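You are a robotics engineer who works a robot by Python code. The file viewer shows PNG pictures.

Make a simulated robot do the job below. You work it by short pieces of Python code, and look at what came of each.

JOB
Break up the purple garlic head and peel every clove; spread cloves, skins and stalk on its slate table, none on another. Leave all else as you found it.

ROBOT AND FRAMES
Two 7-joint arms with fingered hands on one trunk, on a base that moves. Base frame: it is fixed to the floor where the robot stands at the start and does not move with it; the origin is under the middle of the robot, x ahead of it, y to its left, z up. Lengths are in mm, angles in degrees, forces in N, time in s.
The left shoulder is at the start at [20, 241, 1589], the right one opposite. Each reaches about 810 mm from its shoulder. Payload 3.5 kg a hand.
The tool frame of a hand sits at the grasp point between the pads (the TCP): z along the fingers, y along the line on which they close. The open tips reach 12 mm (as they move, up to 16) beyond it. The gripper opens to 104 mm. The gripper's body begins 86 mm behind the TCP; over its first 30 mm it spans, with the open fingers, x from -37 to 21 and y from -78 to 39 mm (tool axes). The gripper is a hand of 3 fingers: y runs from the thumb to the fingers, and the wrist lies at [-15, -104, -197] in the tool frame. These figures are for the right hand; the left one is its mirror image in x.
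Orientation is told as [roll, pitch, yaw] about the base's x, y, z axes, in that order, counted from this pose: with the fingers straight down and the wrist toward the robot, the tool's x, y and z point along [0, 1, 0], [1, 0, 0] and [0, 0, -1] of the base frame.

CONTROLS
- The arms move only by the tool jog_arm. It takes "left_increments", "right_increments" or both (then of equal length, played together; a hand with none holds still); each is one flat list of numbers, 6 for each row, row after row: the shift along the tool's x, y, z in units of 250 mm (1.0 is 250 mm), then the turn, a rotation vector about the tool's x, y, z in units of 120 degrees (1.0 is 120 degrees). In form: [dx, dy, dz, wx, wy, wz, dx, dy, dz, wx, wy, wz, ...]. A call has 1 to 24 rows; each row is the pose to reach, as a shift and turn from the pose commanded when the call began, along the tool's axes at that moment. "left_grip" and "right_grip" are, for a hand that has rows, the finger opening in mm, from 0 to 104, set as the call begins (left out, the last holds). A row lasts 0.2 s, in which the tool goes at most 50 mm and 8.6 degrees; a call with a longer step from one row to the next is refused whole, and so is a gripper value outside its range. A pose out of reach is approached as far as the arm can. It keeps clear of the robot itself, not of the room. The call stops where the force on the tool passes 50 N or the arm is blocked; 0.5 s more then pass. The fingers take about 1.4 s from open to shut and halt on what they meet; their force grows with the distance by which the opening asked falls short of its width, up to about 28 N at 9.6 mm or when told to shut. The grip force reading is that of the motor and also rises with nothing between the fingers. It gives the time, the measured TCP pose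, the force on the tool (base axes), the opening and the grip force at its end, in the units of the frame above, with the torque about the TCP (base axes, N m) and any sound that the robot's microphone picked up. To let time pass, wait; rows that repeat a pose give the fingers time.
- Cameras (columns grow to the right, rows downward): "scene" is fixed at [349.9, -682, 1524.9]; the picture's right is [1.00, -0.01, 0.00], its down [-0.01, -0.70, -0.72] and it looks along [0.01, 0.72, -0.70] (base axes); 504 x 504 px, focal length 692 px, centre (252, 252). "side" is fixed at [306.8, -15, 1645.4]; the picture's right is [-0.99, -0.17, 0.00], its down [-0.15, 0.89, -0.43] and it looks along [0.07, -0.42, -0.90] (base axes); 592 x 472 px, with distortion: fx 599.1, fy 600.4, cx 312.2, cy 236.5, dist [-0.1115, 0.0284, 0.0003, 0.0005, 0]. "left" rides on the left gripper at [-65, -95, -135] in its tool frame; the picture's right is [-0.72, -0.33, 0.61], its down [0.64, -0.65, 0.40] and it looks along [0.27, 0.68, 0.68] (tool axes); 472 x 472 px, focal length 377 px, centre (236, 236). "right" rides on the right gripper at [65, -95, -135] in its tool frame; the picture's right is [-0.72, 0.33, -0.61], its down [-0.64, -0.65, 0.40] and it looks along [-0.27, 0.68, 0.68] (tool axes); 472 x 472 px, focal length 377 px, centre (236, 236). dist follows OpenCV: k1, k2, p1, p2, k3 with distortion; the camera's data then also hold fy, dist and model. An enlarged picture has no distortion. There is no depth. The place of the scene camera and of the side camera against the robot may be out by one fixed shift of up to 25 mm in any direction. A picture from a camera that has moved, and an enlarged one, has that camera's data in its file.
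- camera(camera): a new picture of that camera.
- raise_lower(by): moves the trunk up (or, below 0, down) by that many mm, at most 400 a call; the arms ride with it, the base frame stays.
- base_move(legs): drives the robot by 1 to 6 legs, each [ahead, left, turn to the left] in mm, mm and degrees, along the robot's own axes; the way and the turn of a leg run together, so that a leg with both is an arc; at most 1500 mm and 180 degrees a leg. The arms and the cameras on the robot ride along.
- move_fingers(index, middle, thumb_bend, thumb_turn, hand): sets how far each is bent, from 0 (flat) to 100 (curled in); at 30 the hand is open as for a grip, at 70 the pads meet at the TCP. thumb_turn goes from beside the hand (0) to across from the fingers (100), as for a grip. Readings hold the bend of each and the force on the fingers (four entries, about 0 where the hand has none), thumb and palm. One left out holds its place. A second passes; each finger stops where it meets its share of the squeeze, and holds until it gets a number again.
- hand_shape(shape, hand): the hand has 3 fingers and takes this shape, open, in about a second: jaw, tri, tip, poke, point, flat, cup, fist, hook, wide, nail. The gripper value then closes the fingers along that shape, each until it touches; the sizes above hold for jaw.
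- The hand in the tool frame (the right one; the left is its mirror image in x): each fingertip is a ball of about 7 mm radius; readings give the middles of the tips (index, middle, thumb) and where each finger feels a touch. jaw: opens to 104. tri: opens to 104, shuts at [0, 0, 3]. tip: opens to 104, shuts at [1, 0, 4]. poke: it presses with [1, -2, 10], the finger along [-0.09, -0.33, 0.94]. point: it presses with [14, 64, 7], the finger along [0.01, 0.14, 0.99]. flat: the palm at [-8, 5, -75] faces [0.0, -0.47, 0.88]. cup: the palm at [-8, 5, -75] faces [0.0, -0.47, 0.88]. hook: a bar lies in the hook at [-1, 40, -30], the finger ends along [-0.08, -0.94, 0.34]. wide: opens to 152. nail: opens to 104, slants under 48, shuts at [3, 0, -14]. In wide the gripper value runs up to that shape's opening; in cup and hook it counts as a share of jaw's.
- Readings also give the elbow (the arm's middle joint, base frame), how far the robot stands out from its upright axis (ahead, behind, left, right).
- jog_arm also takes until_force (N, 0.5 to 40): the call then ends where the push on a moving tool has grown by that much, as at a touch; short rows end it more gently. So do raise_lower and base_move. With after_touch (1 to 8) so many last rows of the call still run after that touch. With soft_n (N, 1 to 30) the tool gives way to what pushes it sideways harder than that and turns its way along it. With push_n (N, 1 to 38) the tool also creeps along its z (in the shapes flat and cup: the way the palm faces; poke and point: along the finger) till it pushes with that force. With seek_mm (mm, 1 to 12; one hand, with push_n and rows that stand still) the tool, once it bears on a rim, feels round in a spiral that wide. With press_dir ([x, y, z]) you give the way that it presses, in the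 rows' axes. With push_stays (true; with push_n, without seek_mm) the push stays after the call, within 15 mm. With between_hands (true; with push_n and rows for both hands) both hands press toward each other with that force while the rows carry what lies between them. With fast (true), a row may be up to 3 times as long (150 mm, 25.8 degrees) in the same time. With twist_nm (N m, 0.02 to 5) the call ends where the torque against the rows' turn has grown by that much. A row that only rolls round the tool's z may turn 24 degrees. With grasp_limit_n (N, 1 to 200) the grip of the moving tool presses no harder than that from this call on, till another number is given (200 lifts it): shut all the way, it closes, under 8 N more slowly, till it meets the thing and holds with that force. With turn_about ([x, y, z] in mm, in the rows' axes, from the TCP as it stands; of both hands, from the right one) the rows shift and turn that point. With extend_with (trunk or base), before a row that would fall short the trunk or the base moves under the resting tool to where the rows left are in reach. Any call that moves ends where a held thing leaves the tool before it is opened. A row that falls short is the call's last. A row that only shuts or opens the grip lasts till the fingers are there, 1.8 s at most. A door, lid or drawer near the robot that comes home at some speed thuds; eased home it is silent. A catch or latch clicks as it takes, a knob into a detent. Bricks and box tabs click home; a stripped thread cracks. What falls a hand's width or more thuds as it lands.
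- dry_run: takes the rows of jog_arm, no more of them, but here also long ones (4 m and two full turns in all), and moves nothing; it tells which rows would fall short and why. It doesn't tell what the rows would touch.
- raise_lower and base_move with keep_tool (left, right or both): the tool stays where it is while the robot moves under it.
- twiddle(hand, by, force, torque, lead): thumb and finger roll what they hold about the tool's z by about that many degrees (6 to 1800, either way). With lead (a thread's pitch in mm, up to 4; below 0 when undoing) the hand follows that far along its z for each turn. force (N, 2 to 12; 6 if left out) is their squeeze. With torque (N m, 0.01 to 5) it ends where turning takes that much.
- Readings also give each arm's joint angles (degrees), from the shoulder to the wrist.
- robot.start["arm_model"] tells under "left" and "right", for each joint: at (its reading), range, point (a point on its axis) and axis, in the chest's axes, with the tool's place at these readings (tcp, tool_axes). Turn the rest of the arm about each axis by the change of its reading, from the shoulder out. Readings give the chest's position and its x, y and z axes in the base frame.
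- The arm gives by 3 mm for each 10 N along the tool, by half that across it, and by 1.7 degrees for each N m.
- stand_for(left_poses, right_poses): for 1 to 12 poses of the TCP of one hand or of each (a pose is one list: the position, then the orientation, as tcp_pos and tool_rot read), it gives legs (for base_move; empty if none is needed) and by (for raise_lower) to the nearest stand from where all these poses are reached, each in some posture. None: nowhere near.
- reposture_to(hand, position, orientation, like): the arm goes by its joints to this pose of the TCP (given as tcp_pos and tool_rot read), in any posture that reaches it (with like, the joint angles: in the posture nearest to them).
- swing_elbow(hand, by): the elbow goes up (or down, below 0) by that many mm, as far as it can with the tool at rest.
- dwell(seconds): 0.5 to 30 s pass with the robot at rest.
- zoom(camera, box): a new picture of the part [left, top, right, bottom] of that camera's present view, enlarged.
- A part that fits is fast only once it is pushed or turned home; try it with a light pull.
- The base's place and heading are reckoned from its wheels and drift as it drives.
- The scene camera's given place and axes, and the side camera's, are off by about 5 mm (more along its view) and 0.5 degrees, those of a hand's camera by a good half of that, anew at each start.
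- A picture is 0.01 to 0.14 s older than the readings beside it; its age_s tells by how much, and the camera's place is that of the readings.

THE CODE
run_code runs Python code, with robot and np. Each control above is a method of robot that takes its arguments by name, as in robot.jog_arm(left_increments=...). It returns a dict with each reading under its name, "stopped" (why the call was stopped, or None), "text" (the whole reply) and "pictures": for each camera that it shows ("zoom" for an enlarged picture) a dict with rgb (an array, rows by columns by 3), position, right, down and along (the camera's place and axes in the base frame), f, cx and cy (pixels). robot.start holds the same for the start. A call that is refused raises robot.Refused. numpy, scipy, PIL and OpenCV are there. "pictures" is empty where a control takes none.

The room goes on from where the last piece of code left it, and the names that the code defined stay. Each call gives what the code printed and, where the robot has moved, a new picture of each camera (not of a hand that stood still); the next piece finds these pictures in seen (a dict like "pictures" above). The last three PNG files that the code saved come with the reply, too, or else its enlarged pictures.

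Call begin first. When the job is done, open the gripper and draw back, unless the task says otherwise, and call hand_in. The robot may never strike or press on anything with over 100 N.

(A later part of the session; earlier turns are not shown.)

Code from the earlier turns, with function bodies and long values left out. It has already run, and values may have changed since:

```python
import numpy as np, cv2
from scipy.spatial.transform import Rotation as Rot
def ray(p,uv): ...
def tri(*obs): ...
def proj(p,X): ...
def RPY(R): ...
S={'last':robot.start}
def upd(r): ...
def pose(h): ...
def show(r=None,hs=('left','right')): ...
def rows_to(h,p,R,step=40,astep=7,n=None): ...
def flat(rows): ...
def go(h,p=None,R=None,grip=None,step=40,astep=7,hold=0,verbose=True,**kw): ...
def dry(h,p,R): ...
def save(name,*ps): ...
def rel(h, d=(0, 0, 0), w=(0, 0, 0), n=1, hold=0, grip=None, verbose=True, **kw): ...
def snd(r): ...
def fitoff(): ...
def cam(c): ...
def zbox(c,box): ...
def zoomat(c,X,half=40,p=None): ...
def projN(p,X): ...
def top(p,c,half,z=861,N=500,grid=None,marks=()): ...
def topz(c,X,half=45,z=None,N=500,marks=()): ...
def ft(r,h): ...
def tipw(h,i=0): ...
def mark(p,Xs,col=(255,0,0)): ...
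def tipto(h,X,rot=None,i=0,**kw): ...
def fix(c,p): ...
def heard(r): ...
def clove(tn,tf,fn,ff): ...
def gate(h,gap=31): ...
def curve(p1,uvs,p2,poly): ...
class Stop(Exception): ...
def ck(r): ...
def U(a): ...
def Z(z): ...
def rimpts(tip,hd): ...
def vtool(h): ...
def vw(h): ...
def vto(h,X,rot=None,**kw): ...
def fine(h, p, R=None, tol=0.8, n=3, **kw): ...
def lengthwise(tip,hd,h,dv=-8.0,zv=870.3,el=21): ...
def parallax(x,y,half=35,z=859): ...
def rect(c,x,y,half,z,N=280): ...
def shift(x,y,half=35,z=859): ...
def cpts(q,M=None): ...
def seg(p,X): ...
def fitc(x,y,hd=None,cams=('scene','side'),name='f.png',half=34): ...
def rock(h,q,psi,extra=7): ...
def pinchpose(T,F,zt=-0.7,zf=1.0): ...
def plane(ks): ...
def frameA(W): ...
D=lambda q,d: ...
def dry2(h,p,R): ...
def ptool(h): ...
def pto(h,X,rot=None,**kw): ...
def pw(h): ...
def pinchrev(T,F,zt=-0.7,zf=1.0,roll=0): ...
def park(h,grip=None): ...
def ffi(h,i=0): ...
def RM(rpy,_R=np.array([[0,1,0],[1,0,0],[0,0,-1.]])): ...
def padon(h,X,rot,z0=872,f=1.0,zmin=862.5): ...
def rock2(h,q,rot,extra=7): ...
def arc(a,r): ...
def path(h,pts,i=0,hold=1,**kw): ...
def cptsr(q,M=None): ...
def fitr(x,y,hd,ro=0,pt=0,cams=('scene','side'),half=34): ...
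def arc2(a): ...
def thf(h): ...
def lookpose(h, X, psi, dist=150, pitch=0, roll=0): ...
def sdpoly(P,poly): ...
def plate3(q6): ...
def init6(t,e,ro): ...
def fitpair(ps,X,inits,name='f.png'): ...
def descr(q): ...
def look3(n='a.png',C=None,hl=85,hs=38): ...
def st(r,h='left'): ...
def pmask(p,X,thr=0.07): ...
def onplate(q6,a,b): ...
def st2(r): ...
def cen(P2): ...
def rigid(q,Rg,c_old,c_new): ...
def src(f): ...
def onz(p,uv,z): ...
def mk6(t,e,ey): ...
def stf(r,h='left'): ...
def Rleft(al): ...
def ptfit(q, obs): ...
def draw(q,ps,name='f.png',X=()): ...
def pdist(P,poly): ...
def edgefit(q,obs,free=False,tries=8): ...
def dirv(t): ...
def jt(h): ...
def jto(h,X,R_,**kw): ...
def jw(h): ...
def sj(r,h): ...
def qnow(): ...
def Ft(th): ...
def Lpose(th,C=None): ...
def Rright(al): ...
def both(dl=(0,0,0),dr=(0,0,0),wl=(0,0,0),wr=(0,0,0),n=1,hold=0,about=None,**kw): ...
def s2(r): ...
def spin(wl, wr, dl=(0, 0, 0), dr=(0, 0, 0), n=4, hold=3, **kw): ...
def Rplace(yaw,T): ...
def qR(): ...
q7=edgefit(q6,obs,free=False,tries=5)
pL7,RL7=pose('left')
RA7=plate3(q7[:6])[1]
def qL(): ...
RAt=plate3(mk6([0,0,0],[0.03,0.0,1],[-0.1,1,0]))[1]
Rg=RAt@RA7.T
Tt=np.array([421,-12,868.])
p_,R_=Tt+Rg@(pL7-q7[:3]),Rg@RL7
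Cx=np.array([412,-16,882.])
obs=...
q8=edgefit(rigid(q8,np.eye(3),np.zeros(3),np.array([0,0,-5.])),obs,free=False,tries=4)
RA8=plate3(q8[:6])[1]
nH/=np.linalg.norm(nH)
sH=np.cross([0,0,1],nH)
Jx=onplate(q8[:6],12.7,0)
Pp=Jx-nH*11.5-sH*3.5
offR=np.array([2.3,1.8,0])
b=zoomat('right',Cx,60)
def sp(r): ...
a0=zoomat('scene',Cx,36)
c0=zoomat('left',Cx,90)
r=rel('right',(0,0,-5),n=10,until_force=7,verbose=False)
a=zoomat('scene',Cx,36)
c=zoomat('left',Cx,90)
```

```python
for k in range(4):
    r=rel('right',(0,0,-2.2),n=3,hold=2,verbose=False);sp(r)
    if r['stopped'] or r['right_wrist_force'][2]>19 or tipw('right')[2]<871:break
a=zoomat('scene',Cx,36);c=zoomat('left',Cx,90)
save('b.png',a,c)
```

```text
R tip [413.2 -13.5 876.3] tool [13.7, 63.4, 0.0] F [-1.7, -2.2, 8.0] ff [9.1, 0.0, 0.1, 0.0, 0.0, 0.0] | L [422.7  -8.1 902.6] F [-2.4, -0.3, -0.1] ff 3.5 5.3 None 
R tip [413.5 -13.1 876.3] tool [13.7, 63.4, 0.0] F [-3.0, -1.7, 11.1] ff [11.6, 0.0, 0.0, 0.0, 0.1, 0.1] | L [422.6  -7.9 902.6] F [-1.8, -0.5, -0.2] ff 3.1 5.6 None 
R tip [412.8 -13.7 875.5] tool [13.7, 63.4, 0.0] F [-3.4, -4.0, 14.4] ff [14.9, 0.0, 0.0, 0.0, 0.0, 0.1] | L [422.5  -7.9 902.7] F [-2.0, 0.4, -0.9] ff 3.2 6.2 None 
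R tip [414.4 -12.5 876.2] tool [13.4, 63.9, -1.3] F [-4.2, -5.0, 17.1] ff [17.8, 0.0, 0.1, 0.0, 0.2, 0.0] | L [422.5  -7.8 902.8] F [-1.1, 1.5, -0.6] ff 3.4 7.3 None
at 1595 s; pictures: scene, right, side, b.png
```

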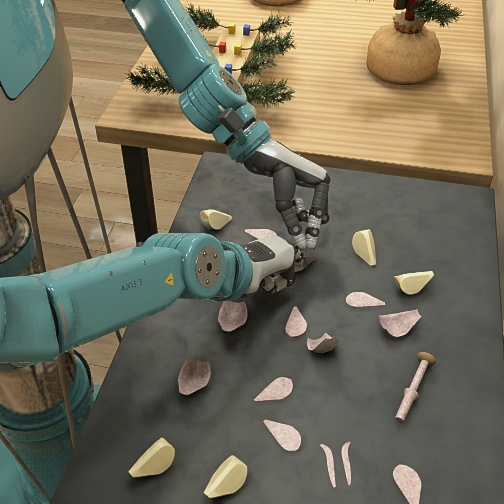

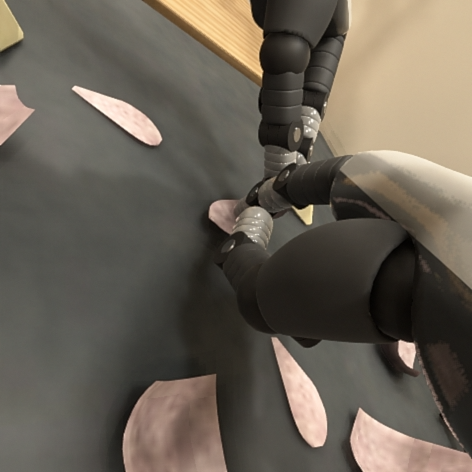

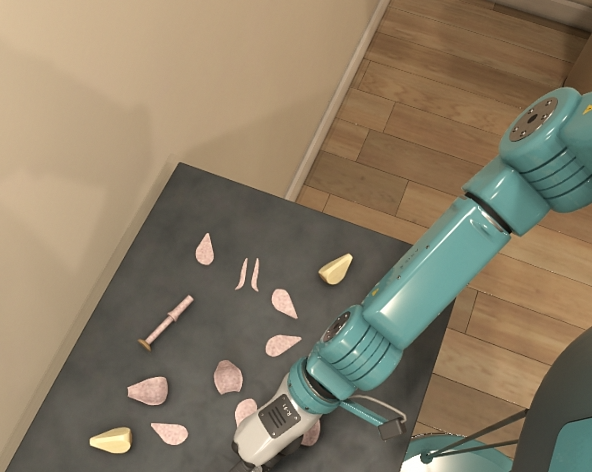

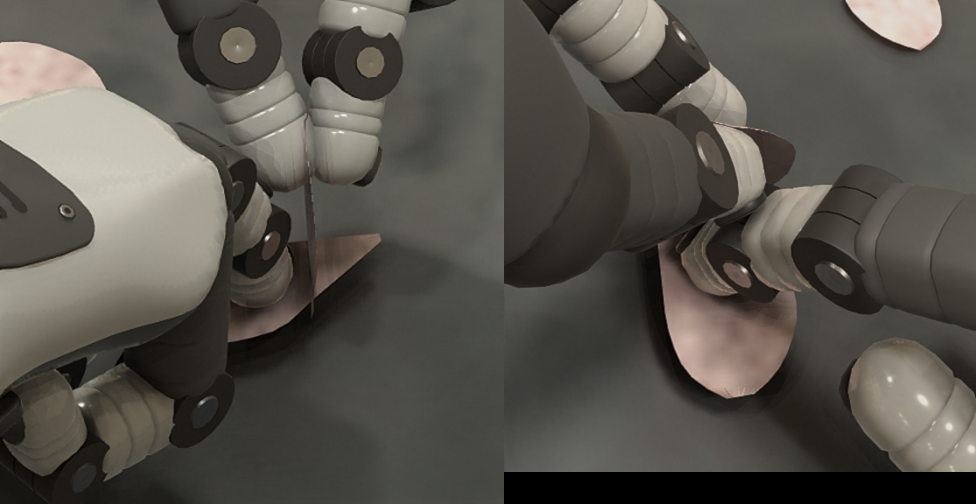

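```python
RPd=RM([0,-9,42])
def pstep(dz,Fh=np.zeros(2),gain=0.35,hold=3,dxy=np.zeros(2),Rd=None,**kw):
    r=S['last'];F=np.array(r['right_wrist_force']);p_,R_=pose('right')
    Rd=RPd if Rd is None else Rd
    w=Rot.from_matrix(Rd@R_.T).as_rotvec()*0.6
    if np.linalg.norm(w)>np.radians(2.5):w*=np.radians(2.5)/np.linalg.norm(w)
    d=np.r_[np.clip(gain*(F[:2]-Fh),-1.5,1.5)+dxy,dz]+(Rot.from_rotvec(w).as_matrix()-np.eye(3))@(p_-tipw('right'))
    r=rel('right',d,np.degrees(w),n=3,hold=hold,verbose=False,**kw);sp(r);return r
print(S['last']['right_tool_rot'])
for k in range(8):
    r=pstep(-2.0,Fh=np.array([-1.5,-1.5]))
    if r['stopped'] or r['right_wrist_force'][2]>29 or tipw('right')[2]<871:break
print(S['last']['right_tool_rot'])
a=zoomat('scene',Cx,36);c=zoomat('left',Cx,90)
save('b.png',a,c)
```

```text
[0.1, -12.4, 42.2]
R tip [412.8 -13.2 874.3] tool [14.0, 63.2, 0.3] F [-3.0, -2.7, 18.2] ff [18.8, 0.0, 0.1, 0.0, 0.1, 0.0] | L [421.1  -8.3 902.6] F [-2.6, -0.1, -0.5] ff 2.8 7.8 None 
R tip [413.4 -14.2 874.6] tool [13.4, 62.9, -0.1] F [-3.3, -3.1, 21.3] ff [21.5, 0.0, 0.1, 0.0, 0.0, 0.0] | L [421.1  -8.1 902.6] F [-1.7, -0.4, -1.2] ff 2.9 7.9 None 
R tip [412.4 -13.3 874.6] tool [13.9, 62.4, 0.5] F [-2.5, -3.4, 21.3] ff [22.3, 0.0, 0.0, 0.0, 0.1, 0.0] | L [420.9  -8.3 902.6] F [-2.3, 0.6, 0.4] ff 3.2 9.4 None 
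R tip [414.7 -13.4 875.1] tool [13.6, 64.3, -0.9] F [-2.7, -3.4, 24.9] ff [26.9, 0.0, 0.1, 0.0, 0.0, 0.0] | L [421.1  -6.6 902.6] F [-1.7, 0.8, 0.4] ff 3.2 11.9 None 
R tip [413.1 -13.9 875.8] tool [14.2, 63.3, 0.0] F [-2.4, -1.9, 26.6] ff [28.4, 0.0, 0.0, 0.0, 0.1, 0.1] | L [421.2  -7.6 901.7] F [-2.6, 0.4, -0.3] ff 3.0 11.3 None 
R tip [412.9 -13.6 875.8] tool [14.2, 63.3, 0.0] F [-3.1, -3.4, 28.7] ff [29.5, 0.0, 0.0, 0.0, 0.1, 0.0] | L [421.   -7.6 901.5] F [-2.6, 0.3, -1.3] ff 2.8 10.7 None 
R tip [412.7 -14.4 876.9] tool [13.9, 63.1, -1.6] F [-2.3, -3.2, 30.5] ff [33.4, 0.0, 0.0, 0.0, 0.1, 0.1] | L [422.5  -6.6 903.5] F [-2.4, 1.3, 0.7] ff 3.1 13.9 None 
[-0.1, -9.7, 41.9]
at 1605 s; pictures: scene, side, b.png
```

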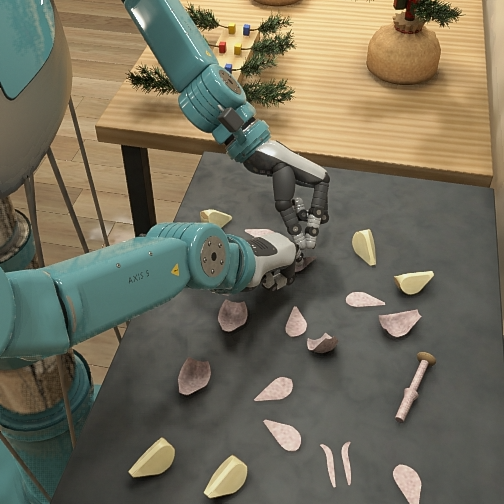

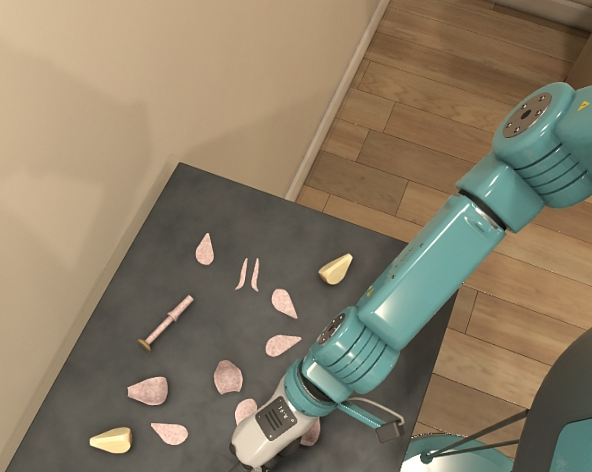

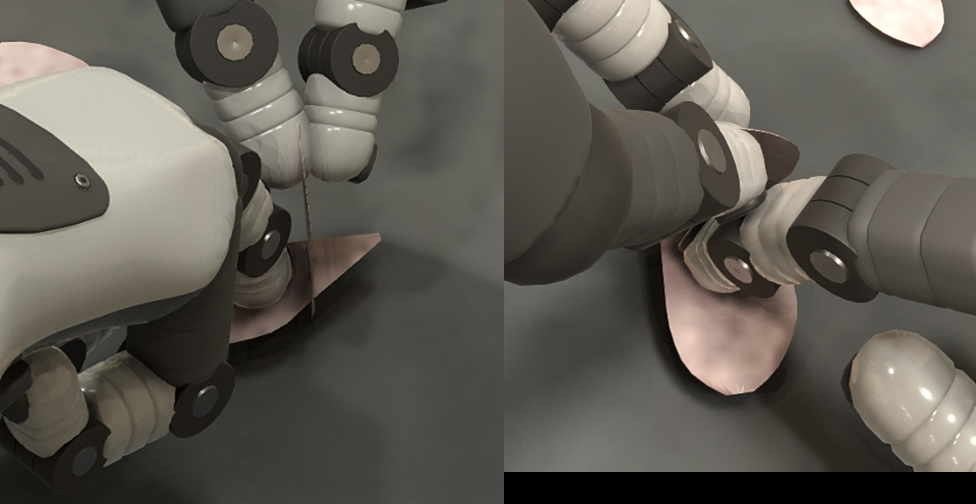

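```python
for k in range(9):
    r=pstep(-2.0,Fh=np.array([-2,-2]))
    if r['stopped'] or r['right_wrist_force'][2]>41.5 or tipw('right')[2]<871:break
a0=zoomat('scene',Cx+[10,0,-5],20)
r=upd(robot.dwell(seconds=15));sp(r)
a=zoomat('scene',Cx+[10,0,-5],20);c=zoomat('left',Cx,90)
save('b.png',a0,a,c)
```

```text
R tip [412.7 -14.3 876.1] tool [14.1, 63.1, -0.4] F [-4.2, -1.5, 33.9] ff [35.1, 0.0, 0.0, 0.0, 0.1, 0.0] | L [421.1  -7.5 903.2] F [-3.7, 0.0, -0.7] ff 2.7 12.3 None 
R tip [413.3 -13.4 875.3] tool [14.1, 63.1, -0.4] F [-3.7, -4.3, 35.0] ff [36.7, 0.0, 0.1, 0.0, 0.0, 0.1] | L [421.   -7.3 903.3] F [-2.3, 0.0, 0.2] ff 2.8 13.3 None 
R tip [413.3 -13.1 875.5] tool [14.1, 63.1, -0.4] F [-2.8, -3.1, 38.1] ff [39.7, 0.1, 0.0, 0.1, 0.0, 0.0] | L [421.2  -7.2 903.3] F [-2.4, -0.3, -0.6] ff 2.8 14.6 None 
R tip [413.3 -13.3 875.3] tool [14.1, 63.1, -0.4] F [-2.7, -3.4, 41.1] ff [41.3, 0.0, 0.1, 0.0, 0.0, 0.0] | L [421.   -7.3 903.3] F [-2.0, -0.7, -1.4] ff 2.7 14.6 None 
R tip [413.2 -13.6 875.3] tool [14.1, 63.1, -0.4] F [-3.1, -3.8, 42.2] ff [42.8, 0.1, 0.0, 0.0, 0.0, 0.1] | L [421.   -7.4 903.3] F [-1.7, -1.5, -2.3] ff 2.6 14.9 None 
R tip [413.  -13.4 875.3] tool [14.1, 63.1, -0.4] F [-2.6, -2.9, 42.1] ff [42.7, 0.0, 0.1, 0.0, 0.0, 0.0] | L [420.9  -7.4 903.3] F [-2.5, -0.3, -1.0] ff 2.6 14.9 None
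at 1628 s; pictures: scene, right, side, b.png
```

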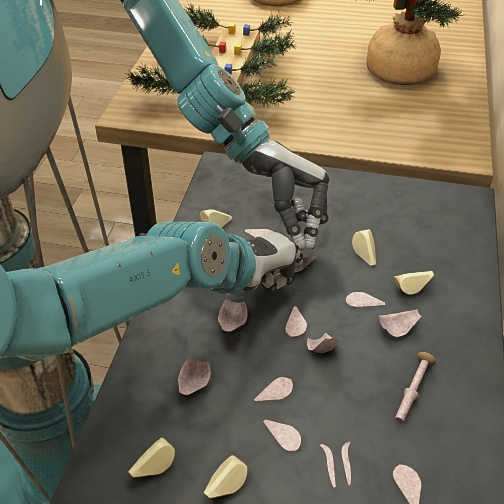

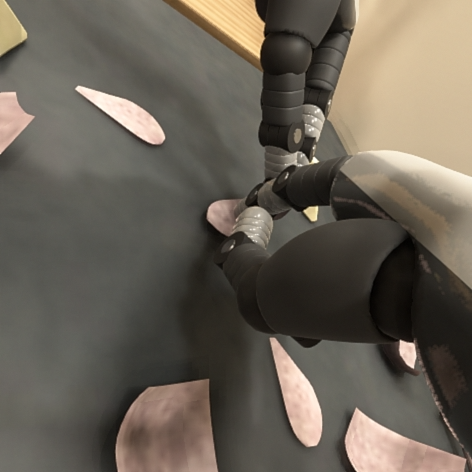

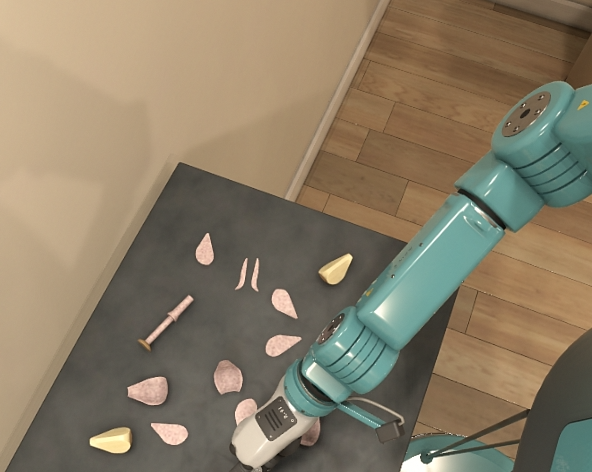

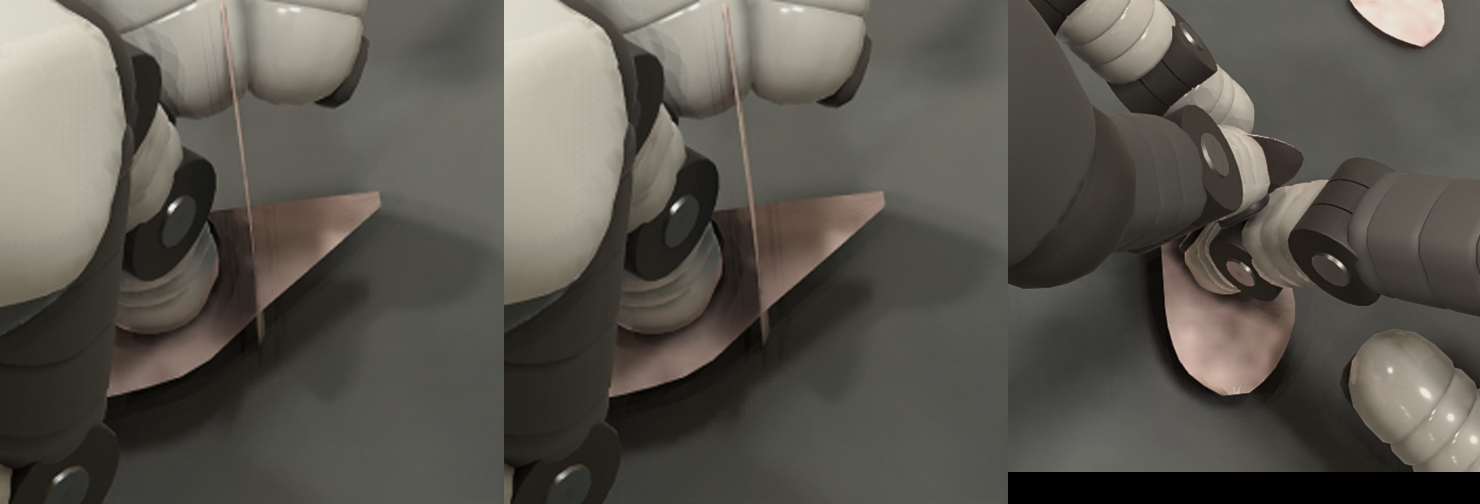

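```python
for k in range(22):
    r=pstep(3.0,Fh=np.array([-0.5,-0.5]),hold=1)
    if r['right_finger forces'][0]<0.4:break
r=rel('right',(-6,-6,8),n=4,hold=1,verbose=False);sp(r)
r=rel('right',(-25,-35,30),n=5,hold=1,verbose=False);sp(r)
a=zoomat('scene',Cx,36);b=zoomat('right',Cx,60);c=zoomat('left',Cx,100)
draw(q8,[a,b,c],'a.png',X=[pw('left')])
```

```text
R tip [412.2 -13.1 875.1] tool [14.1, 63.1, -0.4] F [-0.2, -0.5, 37.8] ff [38.6, 0.0, 0.0, 0.0, 0.1, 0.0] | L [421.2  -7.1 903.4] F [-2.2, 0.5, 0.4] ff 2.7 15.3 None 
R tip [413.3 -13.4 874.7] tool [14.1, 63.1, -0.4] F [0.0, 0.7, 35.3] ff [35.9, 0.0, 0.1, 0.0, 0.1, 0.1] | L [421.5  -7.  903.4] F [-2.6, -0.3, 0.9] ff 2.7 15.4 None 
R tip [413.7 -13.5 874.8] tool [14.1, 63.1, -0.4] F [1.9, 1.3, 30.9] ff [31.9, 0.1, 0.0, 0.0, 0.0, 0.1] | L [421.2  -6.8 902.4] F [-2.6, -0.4, 0.3] ff 2.6 15.4 None 
R tip [412.2 -14.4 875.6] tool [13.7, 61.1, -0.2] F [1.2, 3.0, 27.8] ff [30.7, 0.0, 0.1, 0.0, 0.0, 0.0] | L [421.9  -7.1 902.2] F [-2.1, -0.6, 0.5] ff 2.9 16.2 None 
R tip [411.3 -13.7 874.5] tool [14.3, 61.2, 1.3] F [2.3, 2.6, 24.4] ff [25.8, 0.0, 0.0, 0.1, 0.0, 0.0] | L [421.7  -7.5 902.1] F [-2.8, 0.2, 1.4] ff 2.8 14.7 None 
R tip [411.7 -15.5 875.8] tool [12.7, 60.2, 1.2] F [-0.2, 1.8, 22.0] ff [24.6, 0.1, 0.0, 0.0, 0.1, 0.1] | L [422.   -7.3 902.1] F [-2.1, -0.3, 1.6] ff 3.2 14.4 None 
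R tip [411.3 -14.1 876.2] tool [14.0, 61.1, 0.9] F [2.8, 1.9, 17.8] ff [19.5, 0.1, 0.1, 0.0, 0.0, 0.0] | L [421.3  -7.6 901.9] F [-1.5, -1.4, 2.6] ff 3.2 12.7 None 
R tip [413.  -14.6 873.8] tool [12.9, 60.7, 1.6] F [-0.1, -0.3, 16.8] ff [18.1, 0.0, 0.0, 0.0, 0.0, 0.1] | L [421.4  -7.5 901.9] F [-1.5, -0.3, 1.2] ff 3.3 11.0 None 
R tip [412.2 -15.3 876.2] tool [13.1, 60.0, 0.4] F [-0.1, 0.9, 11.9] ff [12.8, 0.0, 0.0, 0.0, 0.0, 0.0] | L [421.3  -7.9 901.7] F [-1.5, -1.8, 1.3] ff 3.3 8.6 None 
R tip [410.8 -16.4 876.1] tool [14.3, 61.0, 0.1] F [0.2, -0.6, 8.3] ff [7.8, 0.1, 0.0, 0.0, 0.0, 0.0] | L [421.6  -8.  901.6] F [-2.4, -2.3, 0.4] ff 3.3 5.3 None 
R tip [411.1 -16.2 875.7] tool [14.4, 61.8, 0.5] F [1.0, 1.3, 3.6] ff [4.6, 0.0, 0.1, 0.1, 0.0, 0.1] | L [423.9  -8.  901.9] F [-1.5, -1.4, 1.9] ff 3.3 5.0 None 
R tip [412.3 -15.9 875.7] tool [12.8, 61.0, 1.0] F [-0.7, 0.2, 3.5] ff [2.3, 0.0, 0.0, 0.0, 0.0, 0.0] | L [424.1  -7.8 901.9] F [-0.2, -1.6, 0.8] ff 3.6 4.5 None 
R tip [411.3 -16.3 879. ] tool [13.6, 63.2, -0.4] F [-0.4, -0.3, 0.2] ff [0.0, 0.0, 0.0, 0.0, 0.1, 0.0] | L [424.4  -7.7 901.9] F [-0.4, 0.1, 0.1] ff 4.3 4.3 None 
R tip [405.  -20.4 886. ] tool [13.6, 63.2, -0.4] F [0.2, -0.1, 0.3] ff [0.0, 0.0, 0.0, 0.0, 0.1, 0.0] | L [424.3  -7.8 901.8] F [-0.3, -0.2, 2.2] ff 4.2 4.2 None 
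R tip [381.9 -57.5 916.2] tool [13.6, 63.2, -0.4] F [0.4, 0.6, -0.4] ff [0.1, 0.0, 0.0, 0.0, 0.1, 0.0] | L [424.2  -7.8 901.8] F [-0.6, 0.1, 0.8] ff 4.3 4.2 None
at 1645 s; pictures: scene, right, side, a.png
```

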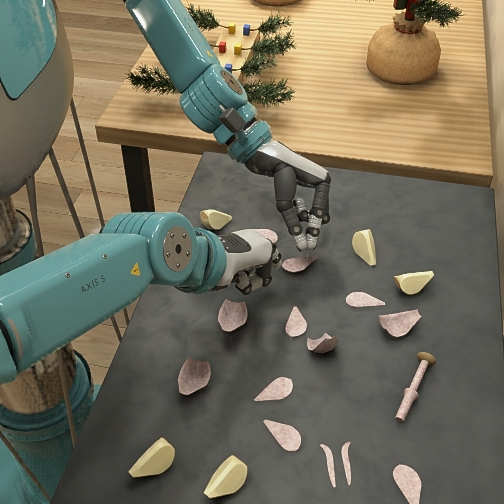

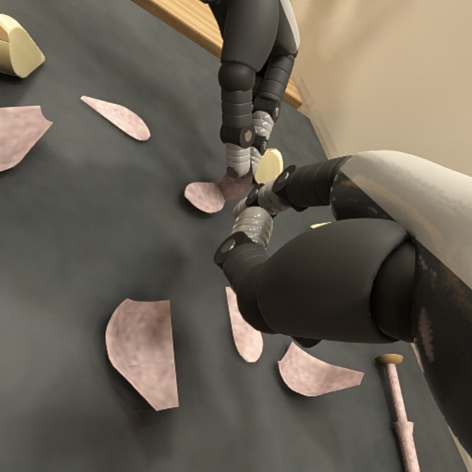

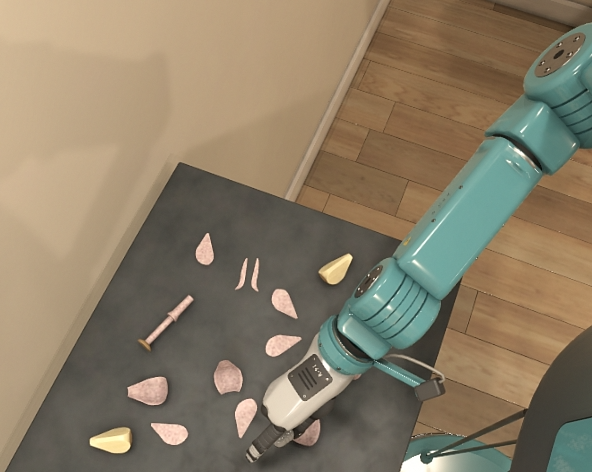

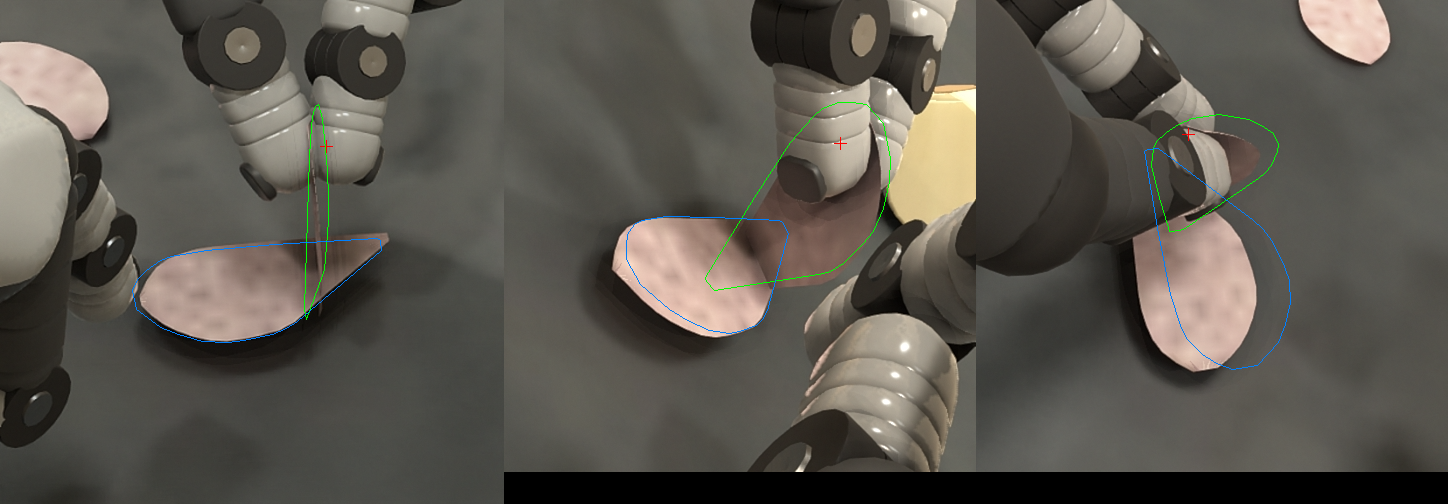

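```python
r=tipto('right',[385,-75,945],[0,3,65],step=10,astep=5,verbose=False)
p,R=pose('left');Tt=np.array([423.5,-12,860.])
sH=np.array([-0.05,1,0]);sH/=np.linalg.norm(sH);nH=np.cross(sH,[0,0,1.])
Rg=Rot.from_rotvec(-sH*np.radians(19)).as_matrix()
dry2('left',Tt+Rg@(p-Tt),Rg@R)
for k in range(4):
    r=both(wl=-sH*19/4,n=3,hold=1,about=Tt);st(r)
    if r['stopped'] or np.linalg.norm(r['left_wrist_force'])>5:break
r=rel('left',(0,0,-1),n=2,hold=2,verbose=False);st(r)
Cx=np.array([407,-16,882.])
a=zoomat('scene',Cx,36);b=zoomat('right',Cx,60);c=zoomat('left',Cx,100)
q9=rigid(q8,Rg,q8[:3],Tt)
draw(q9,[a,b,c],'a.png',X=[pw('left')])
```

```text
left [411.  -4. 901.]  every row is in reach
[420.6  -6.5 901.8] F [-0.6, 0.5, 2.4] ff 4.3 4.2 open 0.2 None 
[417.6  -8.1 900.9] F [0.0, -0.2, 0.1] ff 4.0 4.1 open 0.2 None 
[411.9  -8.7 900.6] F [-0.4, 0.3, 0.4] ff 4.0 3.9 open 0.2 None 
[409.4  -9.2 899. ] F [0.5, 0.3, 0.9] ff 4.5 4.2 open 0.2 None 
[409.4  -8.9 898.5] F [-0.8, -0.4, 3.1] ff 4.7 4.1 open 0.2 None
at 1652 s; pictures: scene, right, left, side, a.png
```

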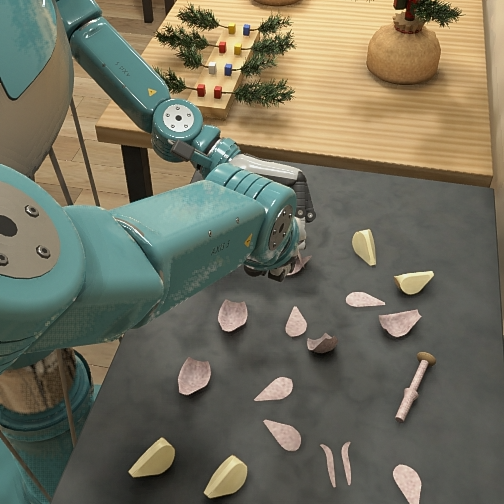

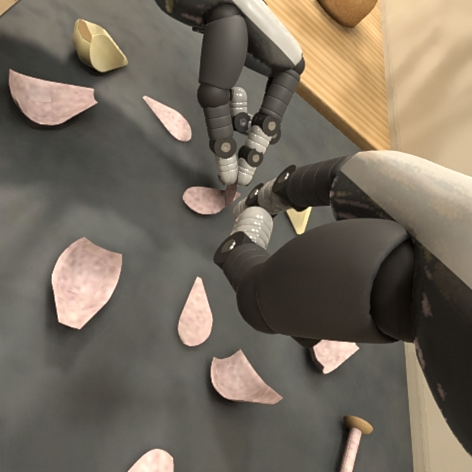

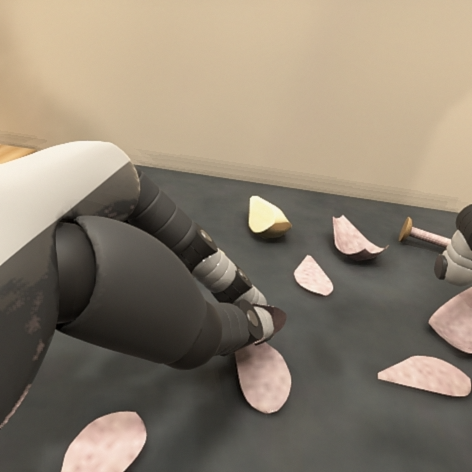

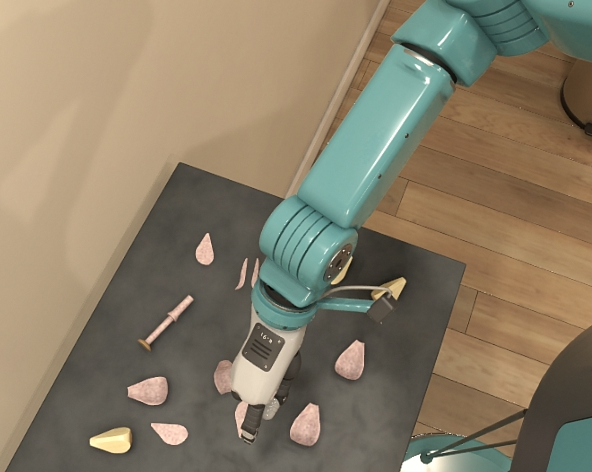

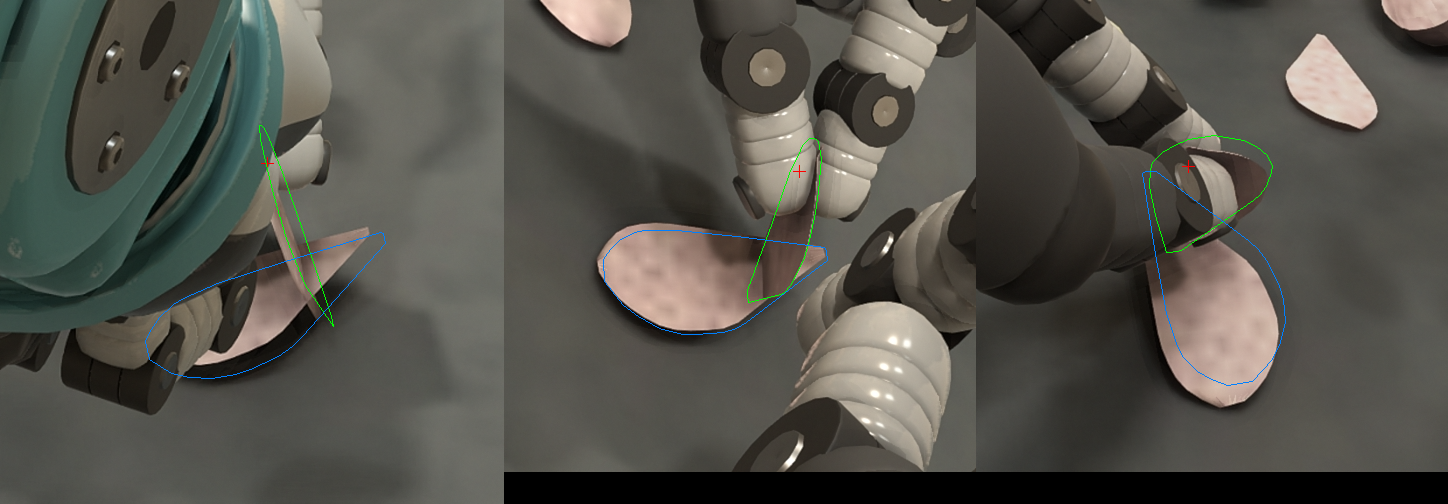

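```python
Pt=np.array([406,-20.5,905.])
r=tipto('right',Pt+offR+[-3,-12,25],[0,3,48],step=8,astep=5,hold=1,verbose=False);sp(r)
r=tipto('right',Pt+offR+[0,-0.5,11],[0,3,48],step=3,hold=2,until_force=2.5,verbose=False);sp(r)
a=zoomat('scene',Cx+[0,0,15],36);b=zoomat('right',Cx+[0,0,10],80);c=zoomat('left',Cx+[0,0,10],100)
save('a.png',mark(a,[Pt]),mark(b,[Pt]),mark(c,[Pt]))
```

```text
R tip [405.2 -32.  929. ] tool [13.6, 63.2, -0.4] F [0.2, 0.7, -0.1] ff [0.0, 0.0, 0.0, 0.0, 0.1, 0.0] | L [409.5  -8.1 899.5] F [-0.4, -0.1, 3.0] ff 4.8 4.1 None 
R tip [408.1 -18.5 915.8] tool [13.6, 63.2, -0.4] F [-0.1, -0.5, -0.1] ff [0.1, 0.1, 0.0, 0.0, 0.0, 0.0] | L [409.5  -8.2 899.5] F [0.9, 0.9, 2.6] ff 4.8 4.2 None
at 1655 s; pictures: scene, right, side, a.png
```

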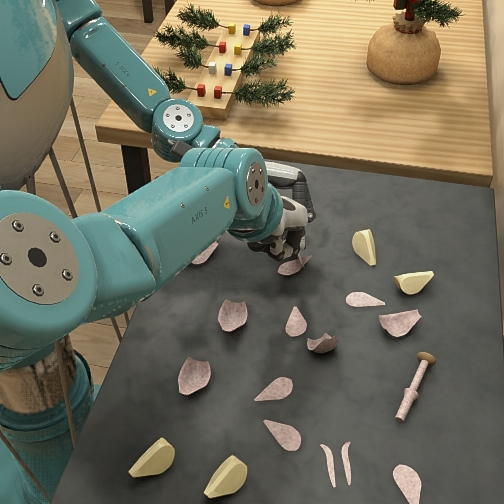

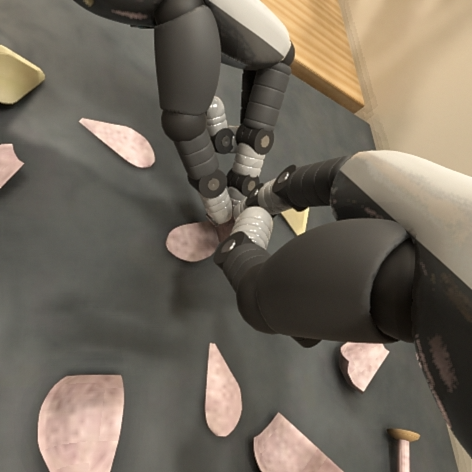

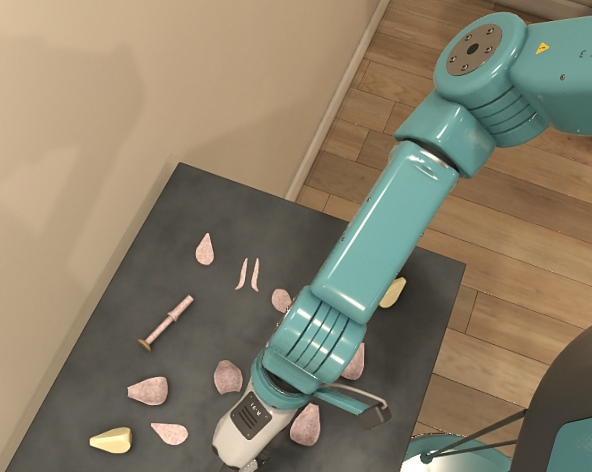

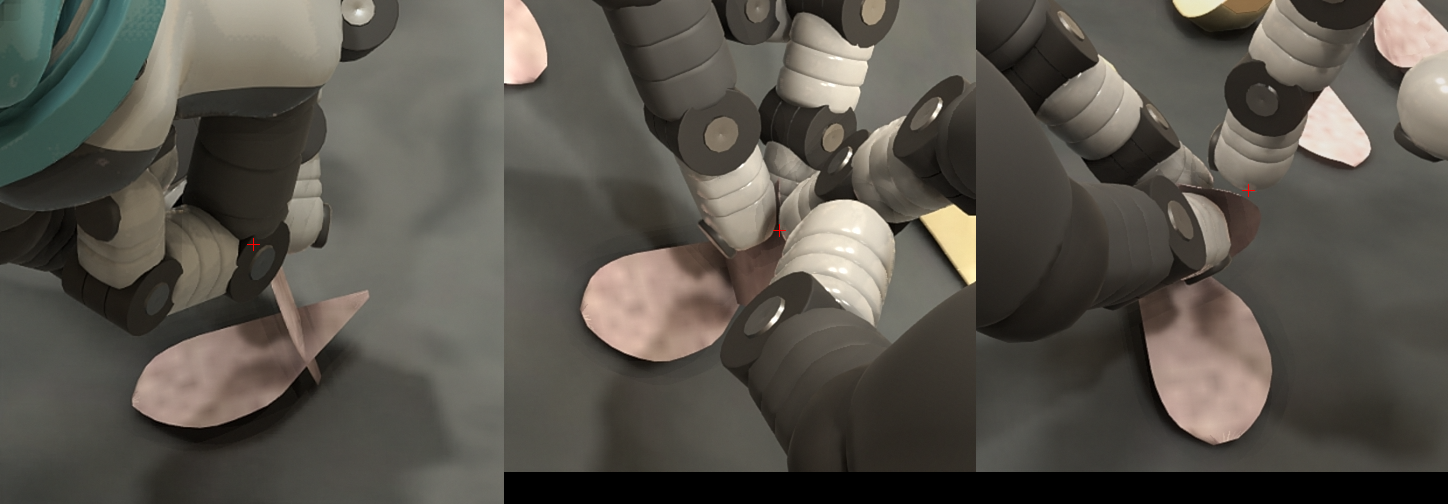

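```python
def tch(h='right',i=0):
    t=S['last'].get(h+'_touch')
    if not t or t[i] is None:return None
    p_,R_=pose(h);return (R_@(np.array(t[i])-np.array(S['last'][h+'_fingertips'][i]))).round(1)
r=rel('right',(0,0,-9),n=18,until_force=2.5,verbose=False);sp(r);print(tch())
r=rel('right',(0,0,-1.5),n=3,hold=2,verbose=False);sp(r);print(tch())
a=zoomat('scene',Cx+[0,0,5],30);b=zoomat('right',Cx+[0,0,10],60);c=zoomat('left',Cx+[0,0,10],90)
save('a.png',a,b,c)
```

```text
R tip [406.  -18.9 912.9] tool [13.8, 61.8, 0.1] F [-0.1, 0.2, -0.1] ff [0.5, 0.0, 0.0, 0.1, 0.0, 0.0] | L [409.1  -7.6 899.5] F [0.4, 0.2, 1.2] ff 4.7 4.2 None stopped in row 12 (right hand): the force on 
[ 2.8  6.3 -5.9]
R tip [406.2 -18.5 912.5] tool [13.8, 61.8, 0.1] F [-2.1, -0.8, 4.0] ff [4.5, 0.0, 0.1, 0.0, 0.0, 0.0] | L [409.9  -7.9 899.8] F [0.9, 1.0, 1.3] ff 4.9 3.8 None 
[ 2.8  6.2 -4.8]
at 1659 s; pictures: scene, right, side, a.png
```

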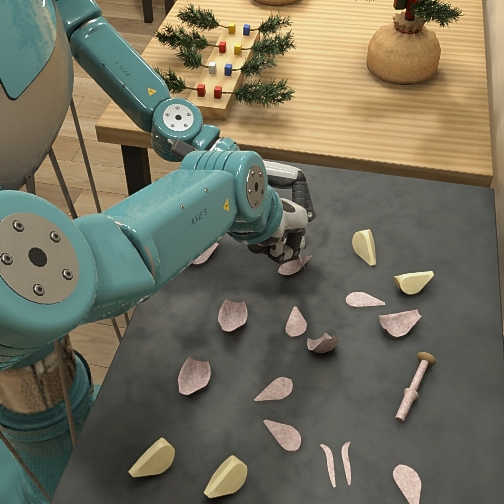

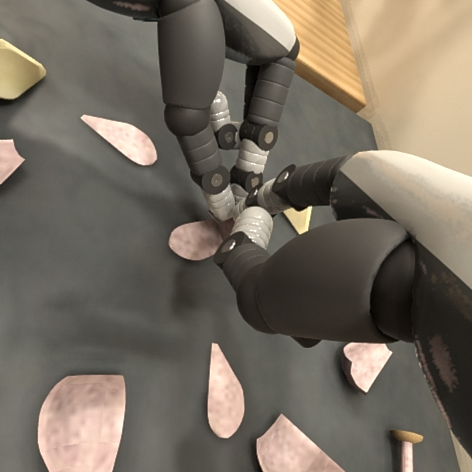

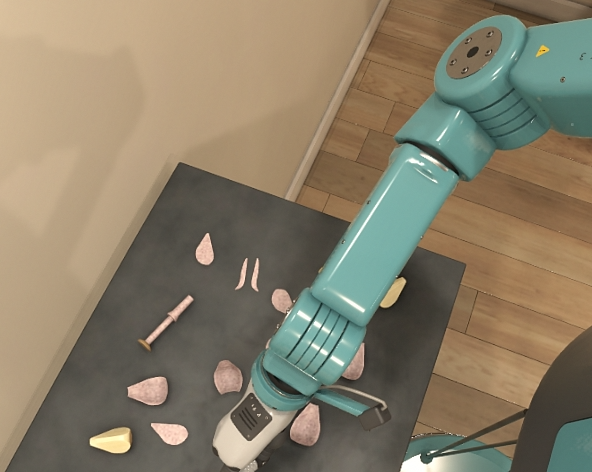

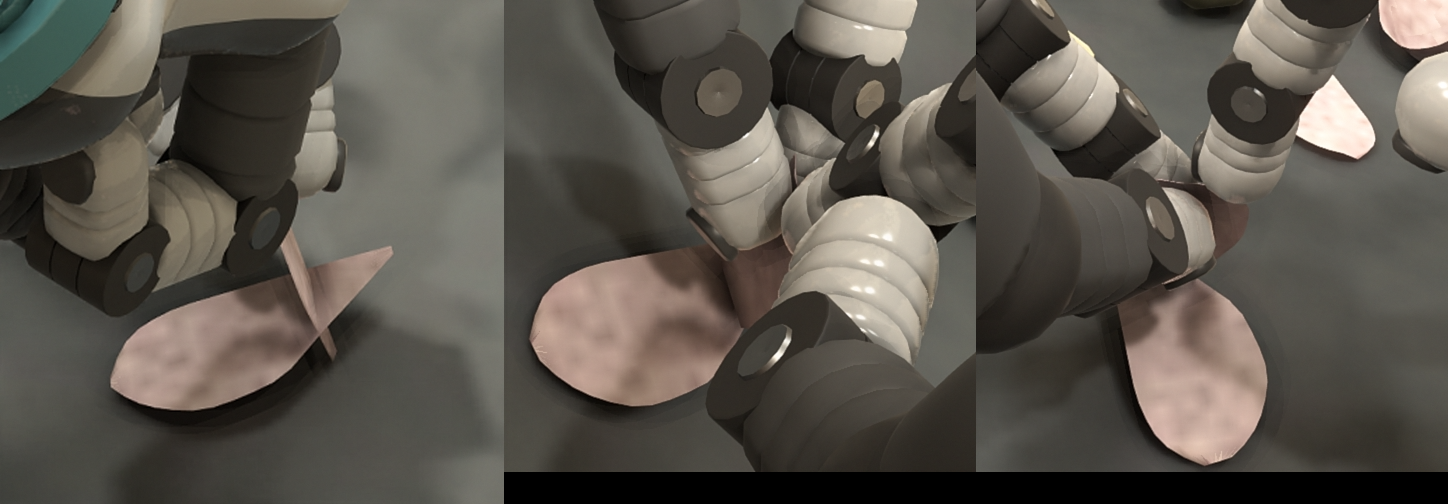

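```python
axA=np.array([-0.326,0,0.945])
r=rel('left',(0,0,0),n=1,hold=3,grip=4,verbose=False);sp(r)
r=rel('left',-axA*9.5+np.array([-0.5,0.5,0]),n=6,hold=2,until_force=4,verbose=False);sp(r)
r=rel('left',(0,0,0),n=1,hold=6,grip=0,grasp_limit_n=3,verbose=False);sp(r)
r=rel('right',(0,0,5),n=3,hold=1,verbose=False);sp(r)
a=zoomat('scene',Cx+[0,0,5],30);b=zoomat('right',Cx+[0,0,10],60);c=zoomat('left',Cx+[0,0,10],90)
save('a.png',a,b,c)
```

```text
R tip [407.4 -18.8 912. ] tool [13.3, 61.1, -0.1] F [0.3, -0.6, 2.4] ff [2.4, 0.0, 0.1, 0.0, 0.0, 0.0] | L [411.2  -8.  900.2] F [0.4, 0.1, 0.6] ff 0.0 0.0 None 
R tip [406.8 -18.6 909.3] tool [13.7, 63.4, 0.5] F [0.3, 0.2, -0.4] ff [0.1, 0.0, 0.0, 0.0, 0.0, 0.0] | L [413.   -6.1 891.3] F [-0.4, -1.1, 1.8] ff 0.1 2.1 None 
R tip [406.9 -18.6 909.3] tool [13.7, 63.4, 0.5] F [0.4, -1.0, -0.5] ff [0.0, 0.0, 0.0, 0.0, 0.0, 0.0] | L [412.8  -6.7 890.1] F [-0.1, 0.1, -0.2] ff 0.0 0.0 None 
R tip [408.  -18.4 914.5] tool [13.7, 63.4, 0.5] F [-0.4, 0.3, 0.4] ff [0.1, 0.0, 0.0, 0.0, 0.0, 0.0] | L [412.8  -6.8 890.1] F [0.3, -0.1, -0.2] ff 0.0 0.0 None
at 1666 s; pictures: scene, right, left, side, a.png
```

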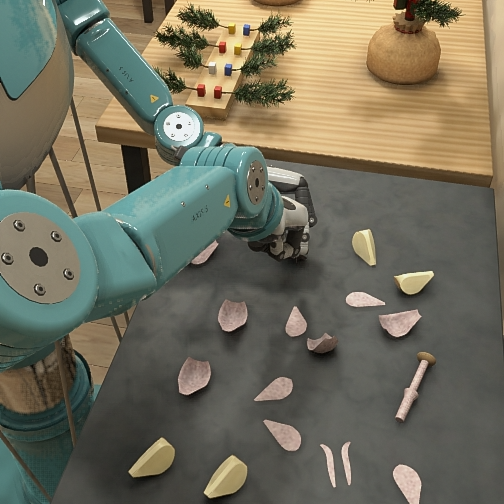

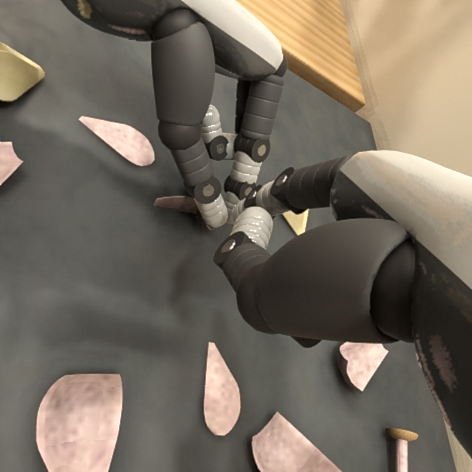

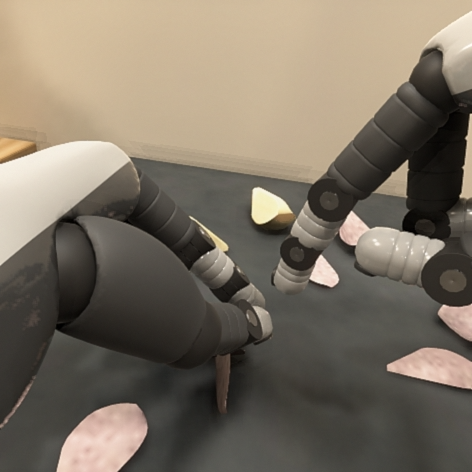

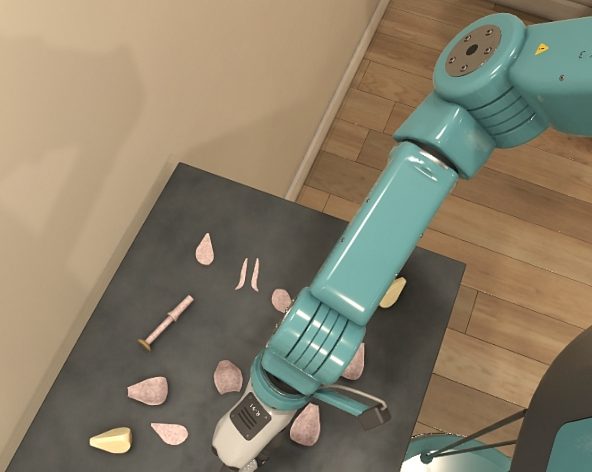

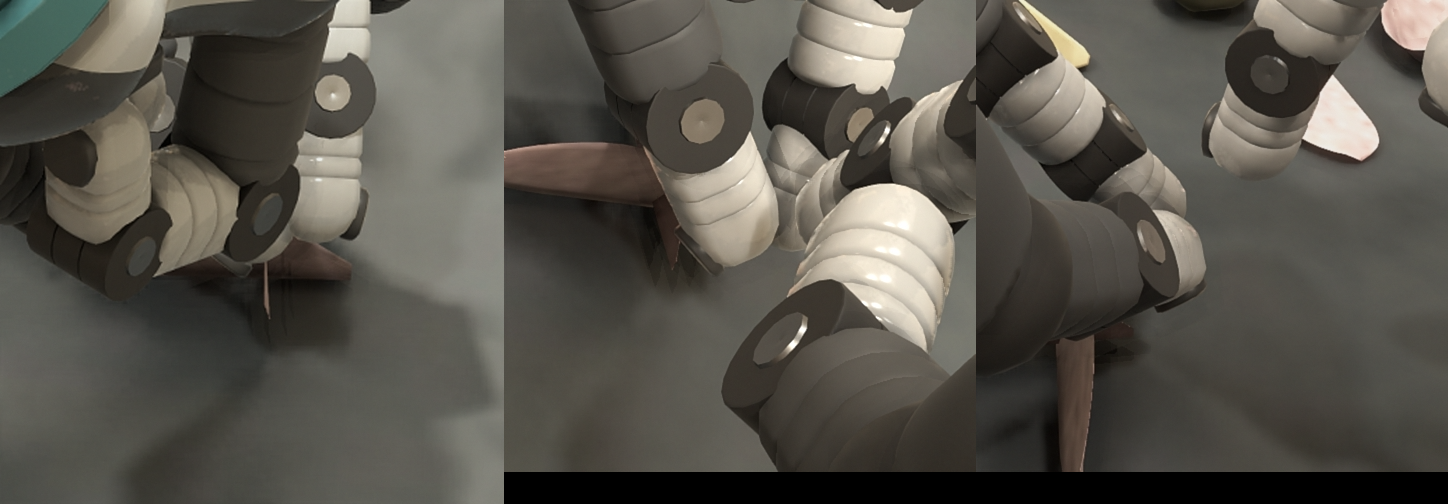

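```python
r=tipto('right',[370,-90,950],[0,0,40],step=12,verbose=False)
r=rel('left',(0,0,55),n=6,hold=1,grip=20,grasp_limit_n=200,verbose=False)
r=go('left',[420,40,965],[0,0,-20],step=15,hold=2,verbose=False)
Cx=np.array([403,8,872.])
a=zoomat('scene',Cx,30);b=zoomat('right',Cx,60);c=zoomat('left',Cx,90)
ins=[rigid(q9,Rot.from_rotvec(np.array([-1,0,0.])*np.radians(ang)).as_matrix()@Rot.from_rotvec(sH*np.radians(19)).as_matrix(),onplate(q9[:6],12,-2),np.array([413,-3,867.])) for ang in(85,100)]
qq=fitpair([a,b,c],np.array([400,0,870.]),ins,'f.png')
```

```text
rms 0.8 offs [ 0.5  1.8 -0.7 -0.8]
P tip [410.4  -8.8 866.6] ex [0.03, 0.99, 0.13] ey [0.05, 0.13, -0.99] n [-1.0, 0.03, -0.04] zmin 861.0 zmax 886.5 cross at 13.8 [410.8   4.9 868.4] seam in plate [-0.03, -1.0, -0.0]
Q tip [425.    5.4 862.1] ex [-0.96, -0.01, 0.28] ey [-0.27, 0.17, -0.95] n [-0.04, -0.99, -0.17] zmin 861.3 zmax 886.7 cross at 14.6 [410.9   5.3 866.2] seam in plate [0.32, -0.95, -0.0]
seam dir [-0.05, -0.16, 0.99] angle 89.28243039296119
at 1672 s; pictures: scene, right, left, side, f.png
```

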